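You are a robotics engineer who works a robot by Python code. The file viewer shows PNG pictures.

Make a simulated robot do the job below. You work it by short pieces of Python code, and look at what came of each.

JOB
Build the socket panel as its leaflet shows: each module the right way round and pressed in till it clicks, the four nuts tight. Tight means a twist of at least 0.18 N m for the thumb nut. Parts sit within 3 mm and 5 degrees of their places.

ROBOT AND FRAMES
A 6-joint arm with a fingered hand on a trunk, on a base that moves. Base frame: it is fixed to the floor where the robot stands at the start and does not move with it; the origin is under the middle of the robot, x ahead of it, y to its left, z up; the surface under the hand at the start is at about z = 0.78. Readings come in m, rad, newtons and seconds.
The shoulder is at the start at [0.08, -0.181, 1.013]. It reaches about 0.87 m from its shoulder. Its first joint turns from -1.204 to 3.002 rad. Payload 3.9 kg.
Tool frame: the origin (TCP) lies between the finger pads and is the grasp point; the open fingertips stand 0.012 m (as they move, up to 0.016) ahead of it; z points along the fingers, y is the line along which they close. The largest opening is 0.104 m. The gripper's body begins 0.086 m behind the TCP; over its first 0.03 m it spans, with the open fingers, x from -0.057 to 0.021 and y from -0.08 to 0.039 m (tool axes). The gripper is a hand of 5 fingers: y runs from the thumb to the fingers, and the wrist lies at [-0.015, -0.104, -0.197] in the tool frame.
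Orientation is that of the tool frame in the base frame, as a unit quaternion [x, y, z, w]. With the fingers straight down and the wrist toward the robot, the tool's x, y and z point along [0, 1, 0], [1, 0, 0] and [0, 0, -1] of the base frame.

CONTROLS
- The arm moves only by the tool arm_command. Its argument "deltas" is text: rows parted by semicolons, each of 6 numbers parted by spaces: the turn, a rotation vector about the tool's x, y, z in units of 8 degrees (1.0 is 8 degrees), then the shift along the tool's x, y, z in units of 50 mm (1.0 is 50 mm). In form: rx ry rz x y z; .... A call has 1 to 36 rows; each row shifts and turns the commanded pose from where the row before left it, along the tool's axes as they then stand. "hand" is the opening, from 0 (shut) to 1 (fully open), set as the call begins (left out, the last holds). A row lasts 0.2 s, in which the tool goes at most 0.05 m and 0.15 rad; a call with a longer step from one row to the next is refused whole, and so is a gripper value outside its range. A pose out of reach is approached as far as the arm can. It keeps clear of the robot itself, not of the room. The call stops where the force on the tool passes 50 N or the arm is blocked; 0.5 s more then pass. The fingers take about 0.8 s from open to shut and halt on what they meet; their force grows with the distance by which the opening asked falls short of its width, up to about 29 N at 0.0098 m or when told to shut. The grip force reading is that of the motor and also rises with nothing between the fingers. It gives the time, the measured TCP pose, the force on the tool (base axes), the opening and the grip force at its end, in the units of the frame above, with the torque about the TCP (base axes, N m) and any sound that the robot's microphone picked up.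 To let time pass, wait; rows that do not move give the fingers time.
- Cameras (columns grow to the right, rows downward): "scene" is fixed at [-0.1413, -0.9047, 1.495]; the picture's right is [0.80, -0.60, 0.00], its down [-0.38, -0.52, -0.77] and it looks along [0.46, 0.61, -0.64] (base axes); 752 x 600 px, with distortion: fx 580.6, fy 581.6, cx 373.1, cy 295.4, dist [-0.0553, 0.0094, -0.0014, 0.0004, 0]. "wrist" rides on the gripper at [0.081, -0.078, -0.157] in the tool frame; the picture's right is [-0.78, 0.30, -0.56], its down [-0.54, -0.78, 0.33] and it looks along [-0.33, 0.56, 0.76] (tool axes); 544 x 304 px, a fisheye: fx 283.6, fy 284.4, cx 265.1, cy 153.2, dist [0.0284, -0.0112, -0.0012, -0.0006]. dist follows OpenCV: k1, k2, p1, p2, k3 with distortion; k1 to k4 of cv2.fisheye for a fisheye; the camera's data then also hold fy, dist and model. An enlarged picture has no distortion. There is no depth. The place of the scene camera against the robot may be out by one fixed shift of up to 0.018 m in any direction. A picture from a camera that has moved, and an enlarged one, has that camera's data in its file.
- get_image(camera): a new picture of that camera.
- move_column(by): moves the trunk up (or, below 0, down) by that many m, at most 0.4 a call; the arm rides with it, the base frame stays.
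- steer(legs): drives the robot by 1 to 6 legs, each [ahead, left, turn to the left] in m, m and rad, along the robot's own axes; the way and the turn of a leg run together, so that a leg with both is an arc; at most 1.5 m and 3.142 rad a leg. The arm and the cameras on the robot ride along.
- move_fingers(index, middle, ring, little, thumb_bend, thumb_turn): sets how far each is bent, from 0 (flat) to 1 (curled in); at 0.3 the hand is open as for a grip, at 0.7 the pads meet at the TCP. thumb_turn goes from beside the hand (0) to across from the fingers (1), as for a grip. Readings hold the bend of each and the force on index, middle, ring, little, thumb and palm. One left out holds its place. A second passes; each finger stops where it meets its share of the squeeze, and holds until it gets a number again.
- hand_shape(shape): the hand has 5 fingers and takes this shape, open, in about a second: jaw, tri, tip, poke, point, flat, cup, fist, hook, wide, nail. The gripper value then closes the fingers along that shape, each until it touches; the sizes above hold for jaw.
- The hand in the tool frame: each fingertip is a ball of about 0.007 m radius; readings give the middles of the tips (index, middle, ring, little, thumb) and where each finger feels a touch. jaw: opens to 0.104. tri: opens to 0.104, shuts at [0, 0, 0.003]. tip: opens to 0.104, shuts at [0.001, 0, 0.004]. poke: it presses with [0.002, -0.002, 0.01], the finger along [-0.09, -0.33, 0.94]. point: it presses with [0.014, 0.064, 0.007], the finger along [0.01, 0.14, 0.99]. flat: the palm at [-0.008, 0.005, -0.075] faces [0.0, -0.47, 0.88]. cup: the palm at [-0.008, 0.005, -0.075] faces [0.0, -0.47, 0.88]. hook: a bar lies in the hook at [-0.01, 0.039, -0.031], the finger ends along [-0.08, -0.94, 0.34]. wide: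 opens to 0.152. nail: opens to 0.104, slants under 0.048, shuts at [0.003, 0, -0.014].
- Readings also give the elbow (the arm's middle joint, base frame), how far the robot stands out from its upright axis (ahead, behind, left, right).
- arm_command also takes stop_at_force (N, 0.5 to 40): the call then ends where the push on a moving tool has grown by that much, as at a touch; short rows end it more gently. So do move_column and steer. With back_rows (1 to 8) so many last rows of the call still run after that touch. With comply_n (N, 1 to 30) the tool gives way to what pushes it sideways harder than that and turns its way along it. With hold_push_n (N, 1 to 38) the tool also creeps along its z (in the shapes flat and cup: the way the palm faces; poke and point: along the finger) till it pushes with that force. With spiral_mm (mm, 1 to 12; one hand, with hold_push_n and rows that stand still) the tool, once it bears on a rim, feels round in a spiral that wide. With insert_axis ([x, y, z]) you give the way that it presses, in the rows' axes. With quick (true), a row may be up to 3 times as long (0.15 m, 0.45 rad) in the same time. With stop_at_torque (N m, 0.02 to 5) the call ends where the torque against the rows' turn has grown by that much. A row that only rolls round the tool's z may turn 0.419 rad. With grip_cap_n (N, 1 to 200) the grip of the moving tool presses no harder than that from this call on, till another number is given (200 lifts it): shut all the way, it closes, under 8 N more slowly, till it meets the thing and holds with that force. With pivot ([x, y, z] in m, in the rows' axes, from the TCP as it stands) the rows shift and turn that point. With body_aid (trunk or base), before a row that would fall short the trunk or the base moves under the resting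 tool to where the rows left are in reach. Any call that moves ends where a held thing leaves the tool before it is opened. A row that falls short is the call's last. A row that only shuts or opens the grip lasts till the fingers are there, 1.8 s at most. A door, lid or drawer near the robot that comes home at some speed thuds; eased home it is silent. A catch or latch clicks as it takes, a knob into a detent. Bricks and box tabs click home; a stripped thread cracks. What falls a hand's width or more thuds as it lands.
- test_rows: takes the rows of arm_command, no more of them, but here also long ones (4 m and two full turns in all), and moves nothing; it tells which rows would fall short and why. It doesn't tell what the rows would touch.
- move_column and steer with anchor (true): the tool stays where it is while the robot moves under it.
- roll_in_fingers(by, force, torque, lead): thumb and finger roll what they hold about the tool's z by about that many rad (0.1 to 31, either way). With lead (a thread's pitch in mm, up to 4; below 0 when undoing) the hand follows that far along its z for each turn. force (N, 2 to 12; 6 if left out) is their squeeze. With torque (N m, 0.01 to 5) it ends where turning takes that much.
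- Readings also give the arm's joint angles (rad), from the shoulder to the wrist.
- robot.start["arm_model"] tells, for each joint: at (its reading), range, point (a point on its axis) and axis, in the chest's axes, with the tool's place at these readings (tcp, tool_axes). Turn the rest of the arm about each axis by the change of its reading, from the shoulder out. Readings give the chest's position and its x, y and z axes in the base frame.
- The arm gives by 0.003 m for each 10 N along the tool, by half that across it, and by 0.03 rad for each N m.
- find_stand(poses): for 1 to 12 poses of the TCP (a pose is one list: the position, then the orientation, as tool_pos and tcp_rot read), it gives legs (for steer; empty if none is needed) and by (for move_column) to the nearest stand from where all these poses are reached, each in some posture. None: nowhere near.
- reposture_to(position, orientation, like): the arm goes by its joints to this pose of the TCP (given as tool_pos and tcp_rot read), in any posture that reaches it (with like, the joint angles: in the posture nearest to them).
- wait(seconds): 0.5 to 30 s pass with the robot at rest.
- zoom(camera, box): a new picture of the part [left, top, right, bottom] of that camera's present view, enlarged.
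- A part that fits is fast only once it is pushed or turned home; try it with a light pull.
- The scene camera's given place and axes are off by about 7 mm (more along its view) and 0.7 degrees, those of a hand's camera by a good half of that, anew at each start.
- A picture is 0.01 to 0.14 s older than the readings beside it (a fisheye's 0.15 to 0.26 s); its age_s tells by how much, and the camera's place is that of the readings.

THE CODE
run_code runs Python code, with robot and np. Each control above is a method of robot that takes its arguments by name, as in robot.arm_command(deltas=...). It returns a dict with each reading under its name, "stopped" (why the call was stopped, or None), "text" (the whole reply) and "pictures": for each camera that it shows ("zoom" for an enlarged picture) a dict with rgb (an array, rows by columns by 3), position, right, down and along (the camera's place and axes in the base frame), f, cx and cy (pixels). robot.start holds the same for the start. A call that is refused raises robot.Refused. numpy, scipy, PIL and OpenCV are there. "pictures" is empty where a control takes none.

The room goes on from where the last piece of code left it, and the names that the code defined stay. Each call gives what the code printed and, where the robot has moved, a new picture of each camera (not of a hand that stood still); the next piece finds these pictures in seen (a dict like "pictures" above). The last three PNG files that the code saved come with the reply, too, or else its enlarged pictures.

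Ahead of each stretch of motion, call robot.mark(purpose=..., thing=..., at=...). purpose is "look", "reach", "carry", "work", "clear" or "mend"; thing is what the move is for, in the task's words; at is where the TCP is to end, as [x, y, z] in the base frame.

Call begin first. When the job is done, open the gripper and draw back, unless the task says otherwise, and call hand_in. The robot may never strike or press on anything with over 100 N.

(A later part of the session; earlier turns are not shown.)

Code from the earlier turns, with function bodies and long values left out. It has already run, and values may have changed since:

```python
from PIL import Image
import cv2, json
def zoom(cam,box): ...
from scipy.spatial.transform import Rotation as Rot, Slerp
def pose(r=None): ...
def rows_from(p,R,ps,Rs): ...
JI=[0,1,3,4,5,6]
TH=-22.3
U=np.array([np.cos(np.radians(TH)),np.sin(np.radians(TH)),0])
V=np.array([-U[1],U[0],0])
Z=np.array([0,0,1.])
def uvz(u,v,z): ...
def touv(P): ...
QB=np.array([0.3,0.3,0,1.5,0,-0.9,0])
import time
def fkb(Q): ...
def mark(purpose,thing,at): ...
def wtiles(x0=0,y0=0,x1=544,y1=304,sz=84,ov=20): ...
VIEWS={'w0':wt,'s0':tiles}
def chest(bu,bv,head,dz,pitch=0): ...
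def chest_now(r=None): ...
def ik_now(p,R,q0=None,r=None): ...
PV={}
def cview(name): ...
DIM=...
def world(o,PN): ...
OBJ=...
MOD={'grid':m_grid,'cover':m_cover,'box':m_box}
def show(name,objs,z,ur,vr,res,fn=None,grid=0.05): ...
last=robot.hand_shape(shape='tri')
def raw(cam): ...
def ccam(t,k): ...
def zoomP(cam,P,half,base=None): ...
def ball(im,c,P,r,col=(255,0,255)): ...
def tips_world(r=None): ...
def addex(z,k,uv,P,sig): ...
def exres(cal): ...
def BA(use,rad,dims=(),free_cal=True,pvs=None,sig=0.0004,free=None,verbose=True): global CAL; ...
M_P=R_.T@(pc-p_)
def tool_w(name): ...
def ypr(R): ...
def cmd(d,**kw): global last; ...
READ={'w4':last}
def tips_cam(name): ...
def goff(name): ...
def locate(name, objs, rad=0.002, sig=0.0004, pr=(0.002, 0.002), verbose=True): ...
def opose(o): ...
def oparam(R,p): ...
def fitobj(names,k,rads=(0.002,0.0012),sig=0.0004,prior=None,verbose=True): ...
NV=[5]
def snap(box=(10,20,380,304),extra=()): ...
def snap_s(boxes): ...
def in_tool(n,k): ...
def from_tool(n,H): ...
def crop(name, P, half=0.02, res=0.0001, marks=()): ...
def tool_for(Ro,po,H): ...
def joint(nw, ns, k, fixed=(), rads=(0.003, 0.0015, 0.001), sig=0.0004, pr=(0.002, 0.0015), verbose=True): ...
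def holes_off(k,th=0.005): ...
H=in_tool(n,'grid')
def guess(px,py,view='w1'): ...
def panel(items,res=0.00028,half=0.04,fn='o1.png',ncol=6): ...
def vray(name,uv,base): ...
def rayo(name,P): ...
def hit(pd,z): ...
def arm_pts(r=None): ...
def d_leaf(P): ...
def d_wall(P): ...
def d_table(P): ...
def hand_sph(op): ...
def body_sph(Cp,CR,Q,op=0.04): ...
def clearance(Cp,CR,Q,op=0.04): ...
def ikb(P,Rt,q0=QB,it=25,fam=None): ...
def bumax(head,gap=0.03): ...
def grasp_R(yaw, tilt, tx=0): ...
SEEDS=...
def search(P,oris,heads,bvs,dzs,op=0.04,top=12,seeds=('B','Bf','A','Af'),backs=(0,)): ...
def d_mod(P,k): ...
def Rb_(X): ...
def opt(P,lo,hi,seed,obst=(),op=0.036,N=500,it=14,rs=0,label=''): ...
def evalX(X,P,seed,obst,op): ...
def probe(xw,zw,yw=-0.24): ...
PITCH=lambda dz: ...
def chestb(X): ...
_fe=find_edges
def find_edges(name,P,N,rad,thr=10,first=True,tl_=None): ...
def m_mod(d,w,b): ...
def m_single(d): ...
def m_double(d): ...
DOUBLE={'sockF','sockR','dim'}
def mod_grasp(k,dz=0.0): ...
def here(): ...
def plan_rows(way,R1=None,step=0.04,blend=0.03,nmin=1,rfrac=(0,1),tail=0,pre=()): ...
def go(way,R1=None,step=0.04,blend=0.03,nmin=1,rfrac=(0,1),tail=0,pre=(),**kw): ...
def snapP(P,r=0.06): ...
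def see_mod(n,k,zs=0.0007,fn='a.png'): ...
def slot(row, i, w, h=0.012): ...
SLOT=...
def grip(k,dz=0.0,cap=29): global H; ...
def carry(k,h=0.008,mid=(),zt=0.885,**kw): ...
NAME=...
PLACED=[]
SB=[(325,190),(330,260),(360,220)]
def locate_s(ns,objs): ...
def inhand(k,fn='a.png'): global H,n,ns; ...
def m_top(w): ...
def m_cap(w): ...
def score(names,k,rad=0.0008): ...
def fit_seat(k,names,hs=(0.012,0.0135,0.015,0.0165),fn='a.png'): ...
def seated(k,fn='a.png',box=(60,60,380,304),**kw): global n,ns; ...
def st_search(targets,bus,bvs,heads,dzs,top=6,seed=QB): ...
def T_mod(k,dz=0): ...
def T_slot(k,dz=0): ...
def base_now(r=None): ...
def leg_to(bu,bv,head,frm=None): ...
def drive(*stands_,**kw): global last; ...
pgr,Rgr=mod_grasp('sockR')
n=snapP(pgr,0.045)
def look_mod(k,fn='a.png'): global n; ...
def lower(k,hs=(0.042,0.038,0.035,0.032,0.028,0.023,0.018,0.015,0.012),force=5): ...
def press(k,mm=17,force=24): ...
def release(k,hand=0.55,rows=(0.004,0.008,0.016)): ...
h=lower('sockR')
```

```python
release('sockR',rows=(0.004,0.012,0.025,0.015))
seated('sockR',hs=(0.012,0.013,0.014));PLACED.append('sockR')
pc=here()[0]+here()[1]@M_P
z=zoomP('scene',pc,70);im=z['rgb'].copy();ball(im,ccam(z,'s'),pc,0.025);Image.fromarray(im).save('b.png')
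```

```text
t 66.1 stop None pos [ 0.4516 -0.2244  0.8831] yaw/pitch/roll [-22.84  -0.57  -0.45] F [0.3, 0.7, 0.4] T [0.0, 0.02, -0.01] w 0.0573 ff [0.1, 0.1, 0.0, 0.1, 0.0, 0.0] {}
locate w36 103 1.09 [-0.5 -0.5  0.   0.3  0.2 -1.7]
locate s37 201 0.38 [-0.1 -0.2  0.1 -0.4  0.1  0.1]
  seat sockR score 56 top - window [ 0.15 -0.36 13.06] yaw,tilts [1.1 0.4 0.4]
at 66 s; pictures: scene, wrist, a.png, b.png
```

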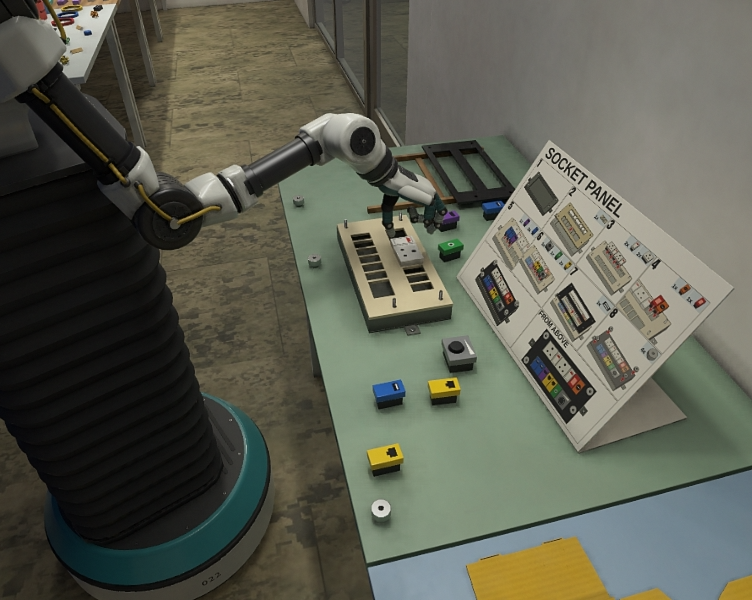

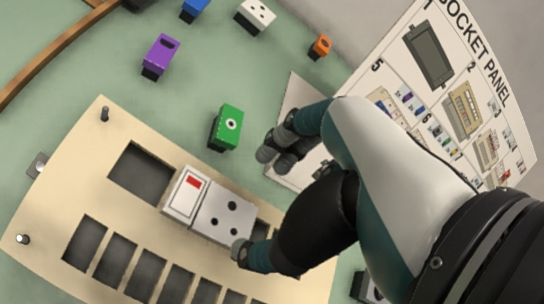

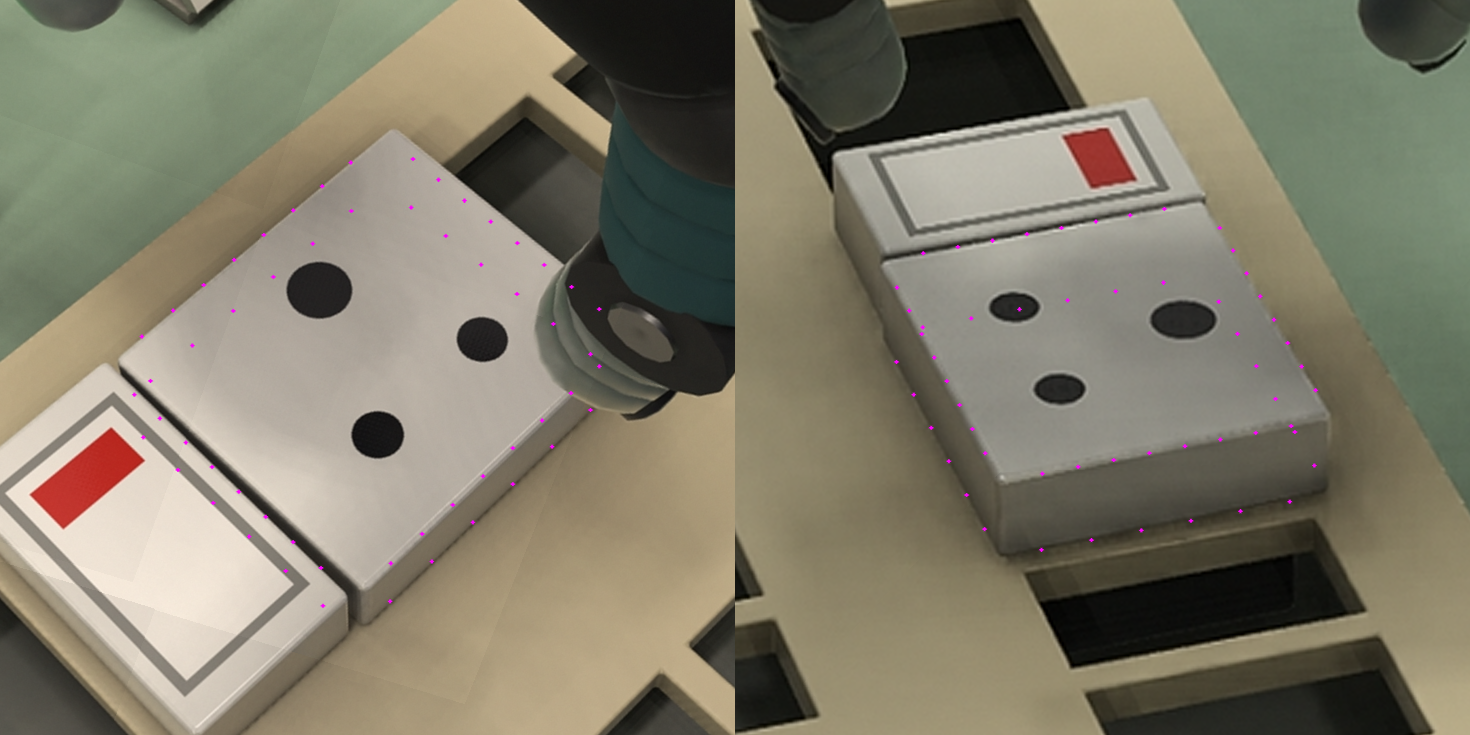

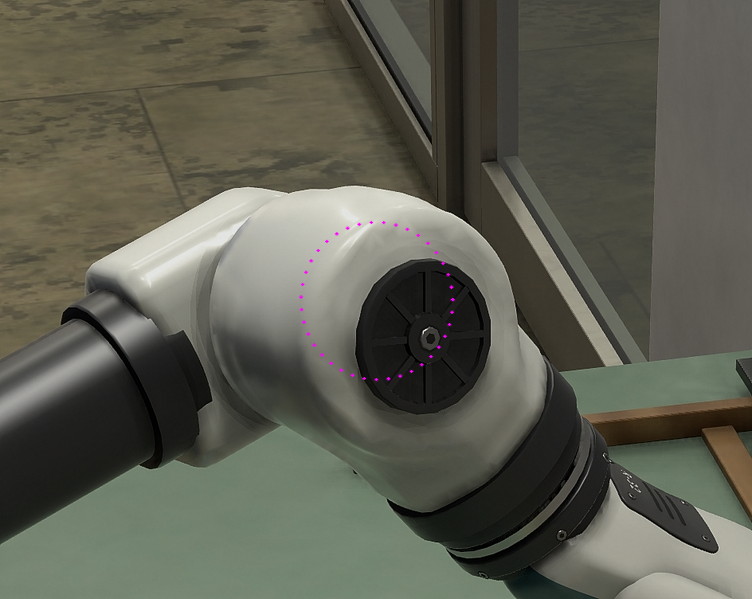

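```python
def hand_sph(op):
    h=op/2+0.007
    L=[([0,h,0.004],.0075),([0,-h,0.003],.008),([0,h+0.014,-0.01],.009),([0,min(h+0.014,0.062),-0.04],.01),([0,-h-0.008,-0.02],.01),([0,-h-0.012,-0.045],.012),([0,-0.048,-0.07],.014),([0,-0.045,-0.09],.016),
       ([-0.012,h+0.014,-0.01],.009),([-0.012,min(h+0.014,0.062),-0.04],.01),([-0.03,0.03,-0.04],.011),([-0.046,0.02,-0.045],.011),([-0.03,0.0,-0.04],.011),([-0.042,-0.003,-0.048],.011)]
    for x in(-0.042,-0.018,0.006):
        for y,z in[(0.025,-0.075),(0.003,-0.095),(-0.022,-0.112)]: L.append(([x,y,z],.017))
    L+=[([-0.015,-0.05,-0.125],.034),([-0.015,-0.071,-0.153],.038),([0.081,-0.08,-0.16],.02),([0.045,-0.075,-0.155],.015)]
    return np.array([a for a,b in L]),np.array([b for a,b in L])
def body_sph(Cp,CR,Q,op=0.04):
    p,R,pts,axs=fkb(Q);w=lambda X:Cp[:,None]+np.einsum('nij,nkj->nki',CR,X)
    HP,HR=hand_sph(op);S=[p[:,None]+np.einsum('nij,kj->nki',R,HP)];r=list(HR)
    Lf=((pts[:,4]-pts[:,3])*axs[:,3]).sum(1,keepdims=True);E=pts[:,3]+Lf*axs[:,3];o=pts[:,4]-E
    for t,rr in[(-.2,.048),(0,.045),(.12,.04),(.24,.031),(.36,.027),(.48,.027),(.6,.027),(.72,.031),(.84,.037),(1,.038)]: S.append((pts[:,3]+t*Lf*axs[:,3])[:,None]);r.append(rr)
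    for t in(0.45,0.85,1.2): S.append((E+t*o)[:,None]);r.append(0.042)
    S.append(pts[:,2][:,None]);r.append(0.064)
    for t in(.1,.25,.4,.55,.7,.85): S.append((pts[:,1]*(1-t)+pts[:,2]*t)[:,None]);r.append(.048)
    return w(np.concatenate(S,1)),np.array(r)
def overlay_arm(box,fn='b.png',op=None):
    Cp,CR=chest_now();q=ik_now(*pose(),q0=last['joint angles'])[0];S,r=body_sph(Cp[None],CR[None],q[None],op or last['width'])
    z=zoom('scene',box);im=cv2.resize(z['rgb'],None,fx=1.6,fy=1.6,interpolation=cv2.INTER_CUBIC);c=ccam(z,'s');c=dict(c,f=c['f']*1.6,cx=c['cx']*1.6+.3,cy=c['cy']*1.6+.3)
    for P,rr in zip(S[0],r): ball(im,c,P,rr)
    Image.fromarray(im).save(fn)
overlay_arm([110,50,460,330])
# occlusion by modules and by the hand
HELD=[None]
def seg_box(c,P,Ro,po,lo,hi):
    a=(c-po)@Ro;d=(P-po)@Ro-a
    with np.errstate(divide='ignore',invalid='ignore'):
        t1=(lo-a)/d;t2=(hi-a)/d
    tn=np.nanmax(np.minimum(t1,t2),1);tf=np.nanmin(np.maximum(t1,t2),1);return (tn<tf)&(tn<1)&(tf>0)
def hidden(name,c,P,own=None):
    hid=np.zeros(len(P),bool)
    for k in set(PLACED+[x for x in HELD if x]):
        Ro,po=opose(OBJ[k]);w=0.0253 if k in DOUBLE else 0.0123;own_=np.abs((P-po)@Ro)
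        mine=(own_[:,0]<0.0235)&(own_[:,1]<w+0.0006)&(np.min([np.abs(((P-po)@Ro)[:,2]-zz) for zz in(0,-DIM['ch'],-DIM['mh'])],0)<0.0001)
        m=0.001;hid|=~mine&(seg_box(c,P,Ro,po,np.array([-0.0225-m,-w-m,-0.0125]),np.array([0.0225+m,w+m,m]))|seg_box(c,P,Ro,po,np.array([-0.0195-m,-w+0.002-m,-0.032]),np.array([0.0195+m,w-0.002+m,0])))
    r_=READ.get(name)
    if r_ is not None:
        p,R=tool_w(name) if name[0]=='w' else pose(r_);HP,HR=hand_sph(r_['width']);HP=HP[:-2];HR=HR[:-2];T=np.array(r_['fingertips'])
        HP=np.r_[HP[2:],T,T[:2]+[0,0.007,-0.007],(T[4]+[0,-0.004,-0.01])[None],[[0,-0.04,-0.033],[0,-0.046,-0.057]]];HR=np.r_[HR[2:],[.008]*8,.011,.014];S=p+HP@R.T
        d=P-c;L=np.linalg.norm(d,axis=1);d=d/L[:,None];t=np.clip(d@(S-c).T,0,L[:,None])
        hid|=(np.linalg.norm(c+t[...,None]*d[:,None]-S,axis=2)<HR).any(1)
    return hid
def find_edges(name,P,N,rad,thr=10,first=True,tl_=None):
    tl_=tl_ or cview(name);L=np.linalg.norm(N,axis=1);Nn=N/L[:,None];c=tl_[0]['position']
    g,d,off=_fe(name,P,Nn,rad,thr,first,tl_)
    v=c-P;v/=np.linalg.norm(v,axis=1,keepdims=True)
    g=g&((L<1.5)|((v*Nn).sum(1)>0.22))
    if name in READ: g=g&~hidden(name,c,P)
    return g,d,off
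def snap_s(boxes):
    NV[0]+=1;n_='s%d'%NV[0];VIEWS[n_]=[zoom('scene',[x,y,x+125,y+100]) for x,y in boxes];READ[n_]=last;return n_
def here():
    ws=[k for k in READ if READ[k] is last and k[0]=='w']
    p2,R2=pose()
    if ws:
        p,R=tool_w(ws[-1]);assert np.linalg.norm(p-p2)<0.008 and np.linalg.norm(Rot.from_matrix(R@R2.T).as_rotvec())<0.03,'view and reading disagree'
        return p,R
    return p2,R2
for k in PLACED: OBJ[k]=oparam(*slot(*SLOT[k],0.013));MOD[k]=m_top('m2' if k in DOUBLE else 'm1')
ns=snap_s(SB);PV[ns]=np.zeros(6);g0=OBJ['grid'].copy();fitobj(ns,'grid',(0.0012,0.001),prior=(g0,np.array([.001,.001,.00005,.5])))
n=snap((20,60,380,304));locate(n,['grid'],0.003);fit_seat('sockR',[n,ns],hs=(0.012,0.013))
```

```text
fit grid [ 0.4648 -0.0361  0.8171 -0.4789] n 185 of 214 med 0.17
locate w39 106 0.4 [-0.  -0.7 -0.9 -1.3 -1.3 -2. ]
  seat sockR score 55 top - window [ 0.14  0.08 13.02] yaw,tilts [ 0.8 -0.4  0.3]
at 66 s; pictures: b.png, a.png
```

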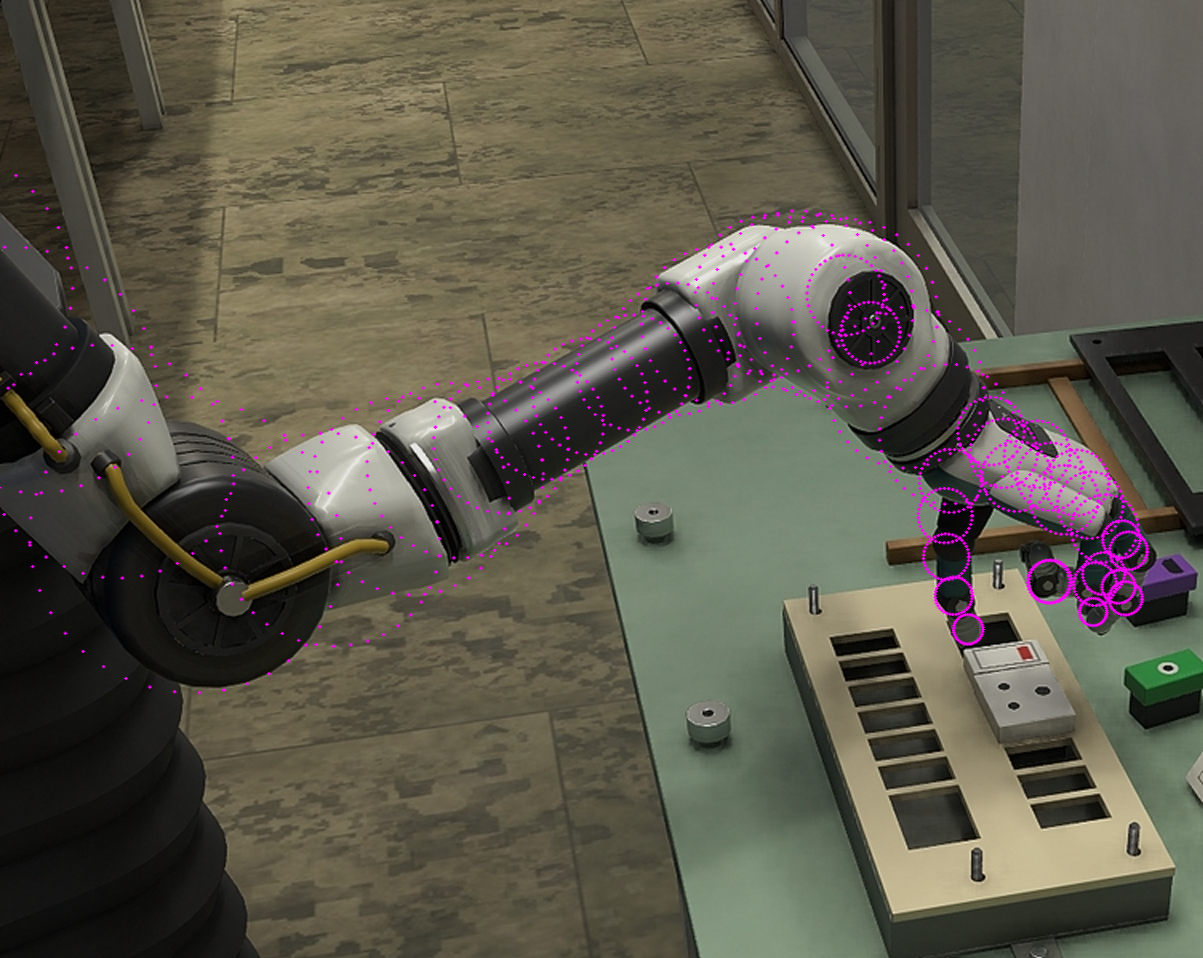

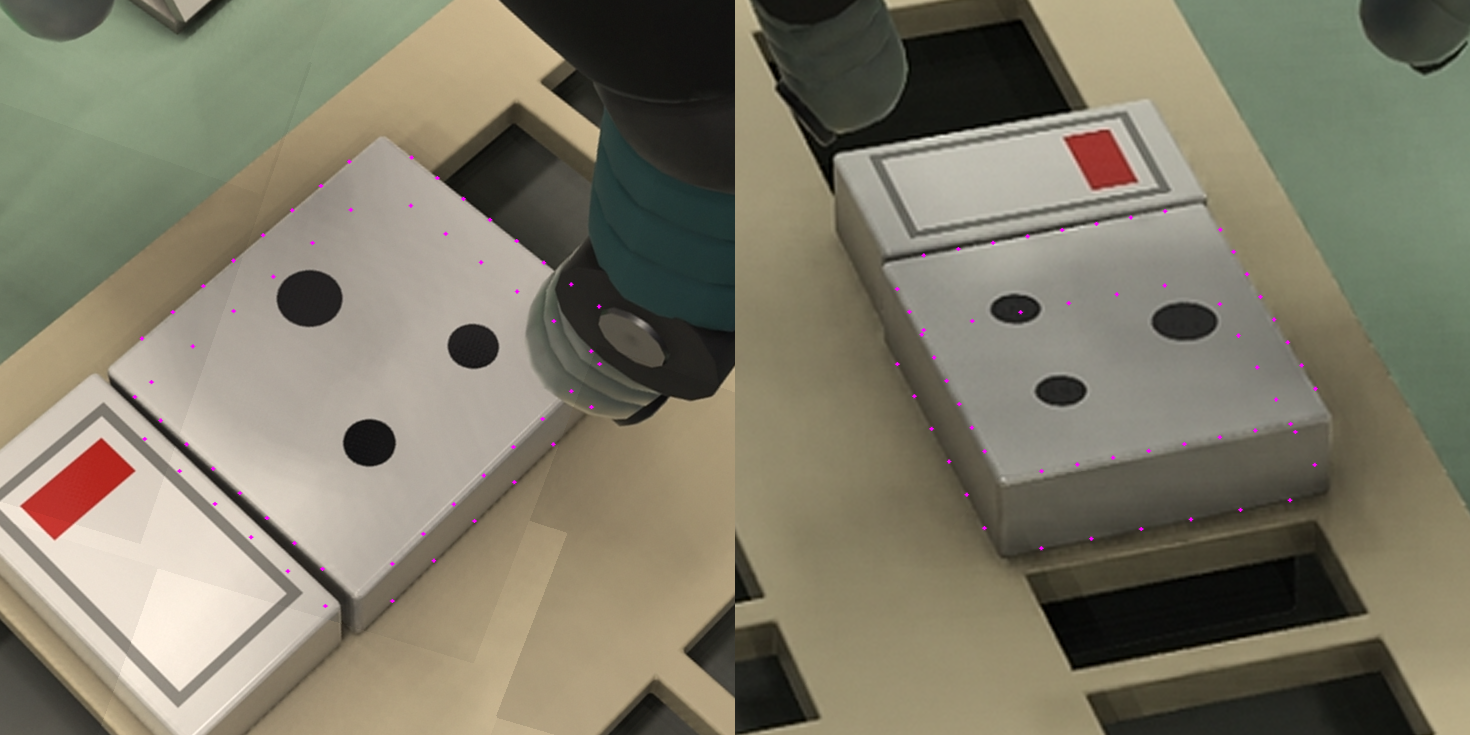

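```python
SEEDS['E']=np.array([-0.8,1.3,0,0.8,-0.4,0.5,1.6]);SEEDS['F']=np.array([-0.9,1.3,0,1.0,1.3,-1.0,2.6]);SEEDS['G']=np.array([-0.9,1.3,0,0.8,-1.6,1.0,-0.8]);SEEDS['L']=np.array([1.3,1.1,0,0.5,-0.4,-1.1,1.7]);SEEDS['Lf']=np.array([1.3,1.1,0,0.5,2.6,1.1,-1.4])
t=time.time()
for yaw,tl,th,t0,t1,sds in[(90,-40,10,-5,8,('B','Bf','D','E','A','Af')),(-90,0,50,-8,8,('F','G','L','Lf','A','C')),(-90,0,50,-22,0,('L','Lf')),(0,-60,30,-5,5,('B','Bf','A','Af'))]:
    for sd in sds:
        opt(uvz(0.88,-0.236,0.811),[-30,0,-0.5,-0.05,yaw,tl,t0],[110,0.1,0.4,0.32,yaw,th,t1],SEEDS[sd],['orange','red'],0.034 if yaw else 0.052,N=300,it=12,label='sw2 %d %s'%(yaw,sd))
print(time.time()-t)
```

```text
sw2 90 B sc 0.021 head 60 bu 0.093 bv -0.25 dz 0.26 ori [ 90. -17.   2.] q [-0.57  1.27  0.62  2.76 -0.74 -1.92] m 0.10 [0.022 0.015 0.03  0.085 0.31 ]
sw2 90 Bf sc -0.017 head 36 bu 0.076 bv -0.25 dz 0.19 ori [ 90. -21.  -2.] q [ 0.41  1.01  0.49 -1.33  0.99  1.18] m 0.19 [-0.017  0.02   0.033  0.086  0.312]
sw2 90 D sc 0.023 head 66 bu 0.103 bv -0.24 dz 0.31 ori [ 90. -19.   8.] q [-0.63  1.15  0.55  2.75 -0.64 -1.97] m 0.11 [0.023 0.017 0.027 0.084 0.306]
sw2 90 E sc 0.022 head 65 bu 0.100 bv -0.25 dz 0.29 ori [ 90. -18.   6.] q [-0.59  1.18  0.55  2.72 -0.69 -1.94] m 0.14 [0.023 0.016 0.028 0.084 0.308]
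sw2 90 A sc -0.017 head 22 bu 0.073 bv -0.18 dz 0.02 ori [ 90. -15.   4.] q [-0.64  2.    0.95  0.    0.89  1.2 ] m 0.33 [-0.017  0.013  0.029  0.084  0.309]
sw2 90 Af sc -0.017 head 21 bu 0.074 bv -0.16 dz 0.02 ori [ 90. -15.   3.] q [-0.62  1.96  0.93  0.01  0.92  1.16] m 0.29 [-0.017  0.013  0.03   0.084  0.31 ]
sw2 -90 F sc 0.020 head 6 bu 0.074 bv 0.28 dz 0.00 ori [-90.  21.  -8.] q [ 1.35  0.88  0.39 -0.34 -1.16  1.56] m 0.09 [0.023 0.015 0.032 0.081 0.188]
sw2 -90 G sc 0.024 head 68 bu 0.106 bv -0.19 dz 0.27 ori [-90.  20.   3.] q [-0.85  1.28  0.74 -1.8   0.97 -0.56] m 0.19 [0.024 0.018 0.025 0.093 0.28 ]
sw2 -90 L sc 0.021 head -1 bu 0.053 bv 0.29 dz -0.05 ori [-90.  31.  -8.] q [ 1.49  0.73  0.49 -0.42 -1.14  1.61] m 0.19 [0.021 0.044 0.029 0.078 0.186]
sw2 -90 Lf sc -0.018 head 33 bu 0.077 bv -0.21 dz 0.20 ori [-90.  18.  -7.] q [ 0.97  0.7   0.43  2.75  1.51 -1.02] m 0.12 [-0.018  0.008  0.032  0.082  0.236]
sw2 -90 A sc 0.021 head 41 bu 0.077 bv -0.15 dz 0.15 ori [-90.  19.   4.] q [-0.99  1.93  0.91 -1.37  0.95 -0.68] m 0.16 [0.021 0.016 0.025 0.093 0.282]
sw2 -90 C sc 0.031 head 82 bu 0.072 bv 0.04 dz -0.02 ori [-90.  24.  -8.] q [ 2.37  2.15  0.41 -1.05 -1.05  1.44] m 0.11 [0.031 0.025 0.031 0.079 0.182]
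sw2 -90 L sc 0.043 head 13 bu 0.052 bv 0.33 dz -0.04 ori [-90.  35. -19.] q [ 1.18  1.08  0.42 -0.36 -0.98  1.88] m 0.12 [0.044 0.043 0.028 0.053 0.149]
sw2 -90 Lf sc -0.017 head 32 bu 0.073 bv -0.00 dz 0.22 ori [-90.  36. -22.] q [ 0.64  0.83  0.43  2.66  1.3  -0.67] m 0.13 [-0.017  0.042  0.026  0.052  0.181]
sw2 0 B sc 0.008 head -8 bu 0.048 bv 0.28 dz -0.01 ori [  0. -60.  -5.] q [ 1.37  0.52  0.41 -0.7  -0.65 -0.16] m 0.11 [0.029 0.002 0.017 0.039 0.161]
sw2 0 Bf sc 0.008 head -24 bu 0.088 bv 0.25 dz -0.02 ori [  0. -60.  -5.] q [ 1.39  0.16  0.55 -0.8  -0.75 -0.24] m 0.25 [0.026 0.002 0.017 0.039 0.159]
sw2 0 A sc 0.007 head 23 bu 0.002 bv 0.27 dz -0.04 ori [  0. -60.  -1.] q [-0.95  1.84  0.52  1.34 -0.43  0.45] m 0.17 [0.017 0.001 0.022 0.031 0.17 ]
sw2 0 Af sc 0.007 head 45 bu 0.078 bv -0.19 dz 0.17 ori [  0. -32.  -1.] q [-1.04  1.95  1.   -1.78  0.72 -1.97] m 0.11 [0.008 0.001 0.031 0.082 0.213]
38.86641263961792
at 66 s; pictures: none, as the robot has not moved
```

```python
t=time.time()
for y0,y1,sds in[(30,200,('D','E','Bf','A')),(-200,-20,('G','F','A','Af'))]:
    for sd in sds:
        opt(uvz(0.871,-0.316,0.7955),[20,0,-0.5,0.1,y0,-45,0],[100,0.1,0.1,0.32,y1,45,12],SEEDS[sd],[],0.034,N=300,it=12,label='nut %s'%(sd))
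print(time.time()-t)
for k,ob in[('orange',['red']),('red',[])]:
    for yaw,tl,th,sds in[(90,-40,10,('D','B')),(-90,0,45,('G','F','B')),(0,-40,30,('B',))]:
        for sd in sds:
            opt(opose(OBJ[k])[1],[20,0,-0.4,0.3,yaw,tl,-3],[100,0.1,0.3,0.301,yaw,th,3],SEEDS[sd],ob,0.034 if yaw else 0.052,N=200,it=10,label='%s %d %s'%(k,yaw,sd))
print(time.time()-t)
```

```text
nut D sc 0.016 head 59 bu 0.097 bv -0.24 dz 0.23 ori [79. -7.  8.] q [-0.66  1.28  0.5   2.76 -0.88 -1.69] m 0.10 [0.017 0.01  0.011]
nut E sc 0.013 head 50 bu 0.026 bv -0.50 dz 0.10 ori [119. -45.   2.] q [ 0.21  1.18  0.58 -0.81  0.91  0.6 ] m 0.28 [0.013 0.044 0.012]
nut Bf sc 0.013 head 35 bu 0.075 bv -0.34 dz 0.10 ori [124. -45.   4.] q [-0.02  1.24  0.91 -0.67  0.92  0.51] m 0.23 [0.013 0.043 0.012]
nut A sc -0.019 head 28 bu 0.077 bv -0.20 dz 0.10 ori [41. -1.  8.] q [-0.77  1.78  0.92 -0.25  0.61  2.11] m 0.11 [-0.019 -0.005  0.011]
nut G sc 0.026 head 66 bu 0.110 bv -0.28 dz 0.26 ori [-49.  -1.   8.] q [-1.05  1.31  0.74 -1.4   0.7  -1.57] m 0.11 [0.026 0.02  0.011]
nut F sc -0.017 head 44 bu 0.064 bv -0.07 dz 0.18 ori [-21. -45.   1.] q [ 0.33  0.96  0.42  0.01 -1.12  0.76] m 0.12 [-0.017  0.005  0.013]
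nut A sc 0.019 head 36 bu 0.078 bv -0.30 dz 0.12 ori [-45.  -3.  12.] q [-1.04  2.08  0.82 -0.93  0.86 -1.83] m 0.11 [0.019 0.013 0.008]
nut Af sc 0.022 head 44 bu 0.081 bv -0.33 dz 0.13 ori [-47.  -4.   8.] q [-0.97  1.95  0.85 -1.14  0.91 -1.66] m 0.19 [0.023 0.016 0.011]
19.147279977798462
orange 90 D sc 0.032 head 68 bu 0.111 bv -0.17 dz 0.30 ori [ 90. -12.   0.] q [-0.53  1.16  0.53  2.74 -0.77 -1.88] m 0.12 [0.032 0.026 0.033 0.167]
orange 90 B sc 0.032 head 68 bu 0.111 bv -0.18 dz 0.30 ori [ 90. -12.   1.] q [-0.53  1.17  0.56  2.69 -0.74 -1.83] m 0.17 [0.032 0.026 0.032 0.166]
orange -90 G sc 0.044 head 68 bu 0.111 bv 0.10 dz 0.30 ori [-90.  23.  -3.] q [-0.95  1.09  0.65 -1.94  0.82 -0.53] m 0.20 [0.044 0.041 0.03  0.161]
orange -90 F sc 0.045 head 57 bu 0.095 bv 0.18 dz 0.30 ori [-90.  23.  -3.] q [-0.69  0.97  0.79  0.72 -0.92  2.77] m 0.23 [0.067 0.039 0.03  0.161]
orange -90 B sc 0.045 head 58 bu 0.071 bv 0.04 dz 0.30 ori [-90.  23.  -3.] q [-0.23  0.92  0.65  0.47 -1.16  2.67] m 0.33 [0.06  0.039 0.03  0.161]
orange 0 B sc 0.023 head 78 bu 0.050 bv -0.04 dz 0.30 ori [  0. -40.  -3.] q [-0.54  0.88  0.48  0.42 -0.76  1.21] m 0.18 [0.038 0.017 0.033 0.099]
red 90 D sc 0.046 head 55 bu 0.092 bv -0.11 dz 0.30 ori [ 90. -39.  -3.] q [ 0.32  0.78  0.65  1.33 -0.35 -1.54] m 0.25 [0.06  0.04  0.031]
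red 90 B sc 0.046 head 67 bu 0.100 bv 0.03 dz 0.30 ori [ 90. -39.  -3.] q [-0.75  1.03  1.04  1.19  0.27 -0.58] m 0.17 [0.057 0.04  0.031]
red -90 G sc 0.042 head 70 bu 0.106 bv 0.14 dz 0.30 ori [-90.  27.  -3.] q [-0.34  1.08  0.53 -2.41  1.17 -0.48] m 0.23 [0.197 0.036 0.027]
red -90 F sc 0.042 head 68 bu 0.094 bv 0.10 dz 0.30 ori [-90.  27.  -3.] q [ 0.03  0.85  0.5   0.29 -1.27  2.78] m 0.20 [0.216 0.036 0.027]
red -90 B sc 0.042 head 64 bu 0.105 bv 0.14 dz 0.30 ori [-90.  27.  -3.] q [-0.17  0.88  0.77  0.38 -1.34  2.86] m 0.14 [0.19  0.037 0.027]
red 0 B sc 0.009 head 76 bu 0.089 bv 0.06 dz 0.30 ori [  0. -40.  -3.] q [-0.1   0.87  0.4   0.15 -0.96  1.11] m 0.10 [0.214 0.003 0.032]
34.781333923339844
at 66 s; pictures: none, as the robot has not moved
```

```python
def follow(C,ps,Rs,q0,op=0.034,obst=()):
    Cp,CR=C;Qs=[];ms=[];q=np.array(q0)
    for i,(p,R) in enumerate(zip(ps,Rs)):
        Q,m,_=ikb((CR.T@(p-Cp))[None],(CR.T@R)[None],q[None],25 if i==0 else 6);q=Q[0];Qs.append(q);ms.append(m[0])
    Qs=np.array(Qs);N=len(Qs);S,r=body_sph(np.tile(Cp,(N,1)),np.tile(CR,(N,1,1)),Qs,op)
    cl=np.array([(d_leaf(S)-r).min(1),(d_wall(S)-r).min(1),(d_table(S[:,2:])-r[2:]).min(1)]+[(d_mod(S,k)-r).min(1) for k in obst]).T
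    return Qs,np.array(ms),cl
def poly(wps,step=0.02):
    ps=[wps[0][0]];Rs=[wps[0][1]]
    for (a,Ra),(b,Rb2) in zip(wps[:-1],wps[1:]):
        w=Rot.from_matrix(Ra.T@Rb2).as_rotvec();m=max(1,int(np.ceil(max(np.linalg.norm(b-a)/step,np.linalg.norm(w)/0.1))))
        for t_ in np.arange(1,m+1)/m: ps.append(a+(b-a)*t_);Rs.append(Ra@Rot.from_rotvec(w*t_).as_matrix())
    return ps,Rs
def report(C,wps,q0,op=0.034,obst=(),every=3):
    ps,Rs=poly(wps);Qs,ms,cl=follow(C,ps,Rs,q0,op,obst)
    for i in list(range(0,len(ps)-1,every))+[len(ps)-1]: print(touv(ps[i]).round(3),Qs[i,JI].round(2),'m %.2f'%ms[i],cl[i].round(3))
    print('min margin %.2f'%ms.min(),'min clear',cl.min(0).round(3),'max step',np.abs(np.diff(Qs,axis=0)).max().round(2));return Qs
G20=grasp_R(-90,20,3)
for bv in(-0.19,):
  C=chest(0.105,bv,68,0.28,PITCH(0.28));pk=uvz(0.88,-0.236,0.811);pl=slot(*SLOT['sw2'],0.025)[1]
  report(C,[(pk,G20),(pk+0.06*Z+0.02*U,G20),(pk+0.3*Z+0.02*U,G20),(uvz(0.7,-0.12,1.11),G20),(uvz(0.52,-0.08,0.98),G20),(pl,G20)],SEEDS['G'])
```

```text
[ 0.88  -0.236  0.811] [-0.73  1.21  0.67 -1.9   1.   -0.6 ] m 0.26 [0.021 0.018 0.025]
[ 0.895 -0.236  0.856] [-1.08  1.39  0.74 -1.53  0.91 -0.62] m 0.07 [0.019 0.003 0.07 ]
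[ 0.9   -0.236  0.911] [-1.03  1.44  0.61 -1.35  1.02 -0.75] m -0.18 [ 0.063 -0.029  0.106]
[ 0.9   -0.236  0.971] [-0.97  1.46  0.43 -1.38  1.19 -0.94] m -0.12 [ 0.105 -0.061  0.162]
[ 0.9   -0.236  1.031] [-0.93  1.51  0.2  -1.33  1.33 -1.19] m -0.10 [ 0.135 -0.09   0.232]
[ 0.9   -0.236  1.091] [-1.06  1.52  0.03 -1.12  1.45 -1.4 ] m -0.09 [ 0.146 -0.1    0.276]
[ 0.867 -0.217  1.111] [-1.07  1.52  0.03 -1.12  1.56 -1.41] m -0.14 [ 0.127 -0.096  0.277]
[ 0.817 -0.188  1.111] [-1.09  1.52  0.04 -1.12  1.65 -1.33] m -0.18 [ 0.112 -0.09   0.28 ]
[ 0.767 -0.159  1.11 ] [-1.15  1.52  0.25 -0.99  1.69 -1.12] m -0.23 [ 0.059 -0.066  0.227]
[ 0.717 -0.13   1.11 ] [-1.15  1.52  0.54 -1.02  1.66 -0.79] m -0.26 [ 0.008 -0.018  0.173]
[ 0.67  -0.113  1.088] [-1.15  1.52  1.16 -1.12  1.41 -0.05] m -0.27 [-0.032  0.135  0.08 ]
[ 0.625 -0.103  1.056] [-0.95  1.52  2.01 -1.36  1.33  0.85] m -0.22 [0.156 0.257 0.132]
[ 0.58  -0.093  1.023] [-0.84  1.52  2.1  -1.41  1.34  0.83] m -0.18 [0.17  0.257 0.151]
[ 0.535 -0.083  0.991] [-0.79  1.52  2.17 -1.47  1.35  0.87] m -0.24 [0.177 0.257 0.157]
[ 0.514 -0.079  0.941] [-0.74  1.52  2.14 -1.81  1.57  0.8 ] m -0.06 [0.146 0.257 0.137]
[ 0.506 -0.077  0.882] [-0.51  1.08  2.05 -2.25  1.99  0.54] m 0.02 [0.108 0.294 0.096]
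[ 0.5   -0.075  0.842] [-0.46  0.9   1.97 -2.45  2.01  0.42] m -0.01 [0.092 0.326 0.054]
min margin -0.30 min clear [-0.032 -0.1    0.025] max step 0.44
at 66 s; pictures: none, as the robot has not moved
```

```python
def st_search(targets,bus,bvs,heads,dzs,top=6,seed=QB,op=0.055,mcap=0.45,ccap=0.06):
    S=[(a,b,c,d) for a in bus for b in bvs for c in heads for d in dzs if a<=bumax(c,0.022) and min(np.hypot(0.35-a,lv-b) for lv in(0.46,-0.52,-0.63))>0.35];Ps=[];Rs=[];Cs=[];CRs=[]
    for s in S:
        Cp,CR=chest(*s,PITCH(s[3]))
        for p,R in targets: Ps.append(CR.T@(p-Cp));Rs.append(CR.T@R);Cs.append(Cp);CRs.append(CR)
    Q,m,_=ikb(np.array(Ps),np.array(Rs),seed);Sp,r=body_sph(np.array(Cs),np.array(CRs),Q,op)
    cl=np.minimum((d_leaf(Sp)-r).min(1),(d_wall(Sp)-r).min(1)).reshape(len(S),-1);m=m.reshape(len(S),-1);Q=Q.reshape(len(S),-1,7)
    sc=np.minimum(np.minimum(m.min(1),mcap)/mcap,np.minimum(cl.min(1),ccap)/ccap)+0.02*m.min(1)
    for i in np.argsort(-sc)[:top]: print(np.round(S[i],3),'m',m[i].round(2),'clear',cl[i].round(3))
    return S,m,Q
_=st_search([T_mod('sockF'),T_mod('sockF',0.08),T_slot('sockF'),T_slot('sockF',0.06)],np.arange(-0.04,0.12,0.02),np.arange(-0.2,0.3,0.04),range(-20,80,8),[0.3],top=10)
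print('blue1+purple');_=st_search([T_mod('blue1'),T_mod('purple'),T_mod('blue1',0.08),T_slot('blue1'),T_slot('purple'),T_slot('blue1',0.06)],np.arange(-0.12,0.12,0.02),np.arange(-0.2,0.4,0.04),range(-20,80,8),[0.3],top=5)
print(base_now(),touv(pose()[0]))
```

```text
[ 0.06 -0.08 44.    0.3 ] m [0.57 0.74 0.53 0.4 ] clear [0.052 0.056 0.112 0.128]
[ 0.06 -0.12 44.    0.3 ] m [0.41 0.79 0.46 0.44] clear [0.052 0.056 0.112 0.128]
[ 4.0e-02 -8.0e-02  4.4e+01  3.0e-01] m [0.4  0.74 0.6  0.42] clear [0.051 0.056 0.112 0.128]
[ 0.06 -0.04 36.    0.3 ] m [0.52 0.83 0.47 0.4 ] clear [0.05  0.056 0.112 0.128]
[ 0.08 -0.2  52.    0.3 ] m [0.39 0.75 0.43 0.37] clear [0.053 0.056 0.112 0.128]
[ 0.06  0.   28.    0.3 ] m [0.43 0.79 0.42 0.39] clear [0.049 0.056 0.112 0.128]
[ 0.08 -0.12 52.    0.3 ] m [0.73 0.59 0.53 0.37] clear [0.054 0.056 0.112 0.128]
[ 0.08 -0.16 52.    0.3 ] m [0.59 0.71 0.48 0.37] clear [0.053 0.056 0.112 0.128]
[ 4.0e-02 -1.2e-01  5.2e+01  3.0e-01] m [0.44 0.62 0.55 0.37] clear [0.052 0.056 0.112 0.128]
[ 0.06 -0.12 52.    0.3 ] m [0.6  0.61 0.55 0.36] clear [0.053 0.056 0.112 0.128]
blue1+purple
[ 0.   -0.08 44.    0.3 ] m [0.4  0.87 0.78 0.46 0.5  0.42] clear [0.124 0.11  0.117 0.162 0.131 0.183]
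[ 4.0e-02 -1.2e-01  5.2e+01  3.0e-01] m [0.69 0.82 0.75 0.39 0.45 0.39] clear [0.124 0.11  0.117 0.162 0.131 0.183]
[ 2.0e-02 -8.0e-02  4.4e+01  3.0e-01] m [0.56 0.85 0.81 0.39 0.48 0.38] clear [0.124 0.11  0.117 0.162 0.131 0.183]
[ 2.0e-02 -1.2e-01  5.2e+01  3.0e-01] m [0.57 0.85 0.76 0.47 0.49 0.38] clear [0.124 0.11  0.117 0.162 0.131 0.183]
[ 0.   -0.04 36.    0.3 ] m [0.36 0.78 0.75 0.4  0.5  0.39] clear [0.123 0.11  0.117 0.162 0.131 0.183]
(np.float64(-0.11895272511321718), np.float64(0.04600325193004722), np.float64(0.11459155902616465)) [ 0.50297467 -0.03625466  0.8831    ]
at 66 s; pictures: none, as the robot has not moved
```

```python
def check(ps,Rs,op=0.055,obst=(),q0=None):
    Qs,ms,cl=follow(chest_now(),ps,Rs,last['joint angles'] if q0 is None else q0,op,obst)
    print('   check: margin %.2f'%ms.min(),'leaf/wall/table',cl.min(0).round(3),'q end',Qs[-1,JI].round(2));return ms.min(),cl.min(0)
def go(way,R1=None,step=0.04,blend=0.03,nmin=1,rfrac=(0,1),tail=0,pre=(),minclear=0.012,op=None,**kw):
    d,ps,Rs=plan_rows(way,R1,step,blend,nmin,rfrac,tail,pre)
    tx=robot.test_rows(deltas=d)['text']
    if not tx.startswith('every row'): print(tx);raise RuntimeError('short')
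    m,cl=check(ps,Rs,op or max(last['width'],kw.get('hand',0)*0.104))
    if min(cl[:2])<minclear or cl[2]<0.002: raise RuntimeError('clearance')
    cmd(d,**kw);p2,R2=pose();print('   err uvz mm',(touv(p2-ps[-1])*1000).round(1),'ang',np.degrees(Rot.from_matrix(R2@Rs[-1].T).as_rotvec()).round(2))
    return last
pgr,Rgr=mod_grasp('sockF')
mark('reach',NAME['sockF'],pgr)
drive((0.052,-0.07,42))
```

```text
t 69.0 stop None pos [0.6346 0.0487 0.8826] yaw/pitch/roll [19.38 -0.73  0.04] F [0.4, 0.3, -0.4] T [0.0, 0.0, -0.05] w 0.0573 ff [0.0, 0.1, 0.1, 0.0, 0.0, 0.0] {}
   base [ 0.053 -0.071 41.941] tool uvz [0.569 0.286 0.883]
at 69 s; pictures: scene, wrist
```

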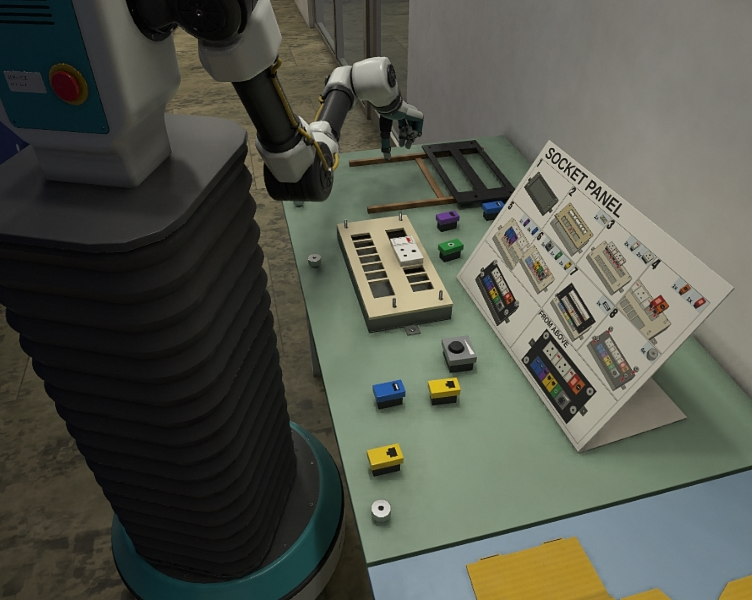

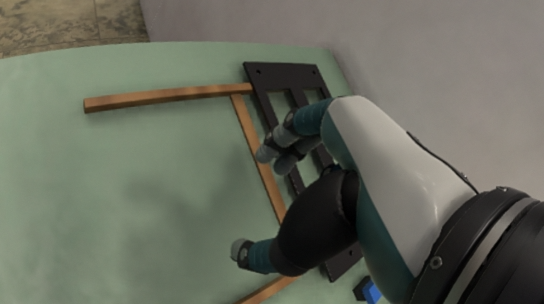

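```python
pc=pose()[0]+pose()[1]@M_P
z=zoomP('scene',pc+[0,0,-0.03],65);im=z['rgb'].copy();ball(im,ccam(z,'s'),pc,0.02);Image.fromarray(im).save('b.png')
go([pgr+0.065*Z+0.03*V-0.025*U,pgr+0.03*Z],Rgr,rfrac=(0,0.85))
look_mod('sockF')
VIEWS[n]+=wtiles(290,0,544,200,100,10);WF=n
Image.fromarray(show(n,['orange','sw2','red'],0.8118,(0.74,1.0),(-0.45,0.2),0.0005)).save('o1.png')
```

```text
check: margin 0.54 leaf/wall/table [0.052 0.069 0.062] q end [ 0.3   0.64  0.97  0.04 -1.02  1.12]
t 71.7 stop None pos [ 0.7618 -0.2759  0.8409] yaw/pitch/roll [-29.33  -0.14   0.21] F [-0.2, -0.6, 0.4] T [0.02, 0.01, -0.03] w 0.0573 ff [0.0, 0.1, 0.1, 0.0, 0.0, 0.0] {}
   err uvz mm [-1.  -0.  -0.3] ang [ 0.21 -0.14  0.04]
fit sockF [ 0.8126  0.0304  0.8109 -7.2566] n 49 of 82 med 0.25
  moved [ 2.1 -3.4 -0.3 -0.2] score 42
  tool - module [-1.6  1.4 29.6] [ 0.  -0.1  0.2]
at 72 s; pictures: scene, wrist, b.png, a.png, o1.png
```

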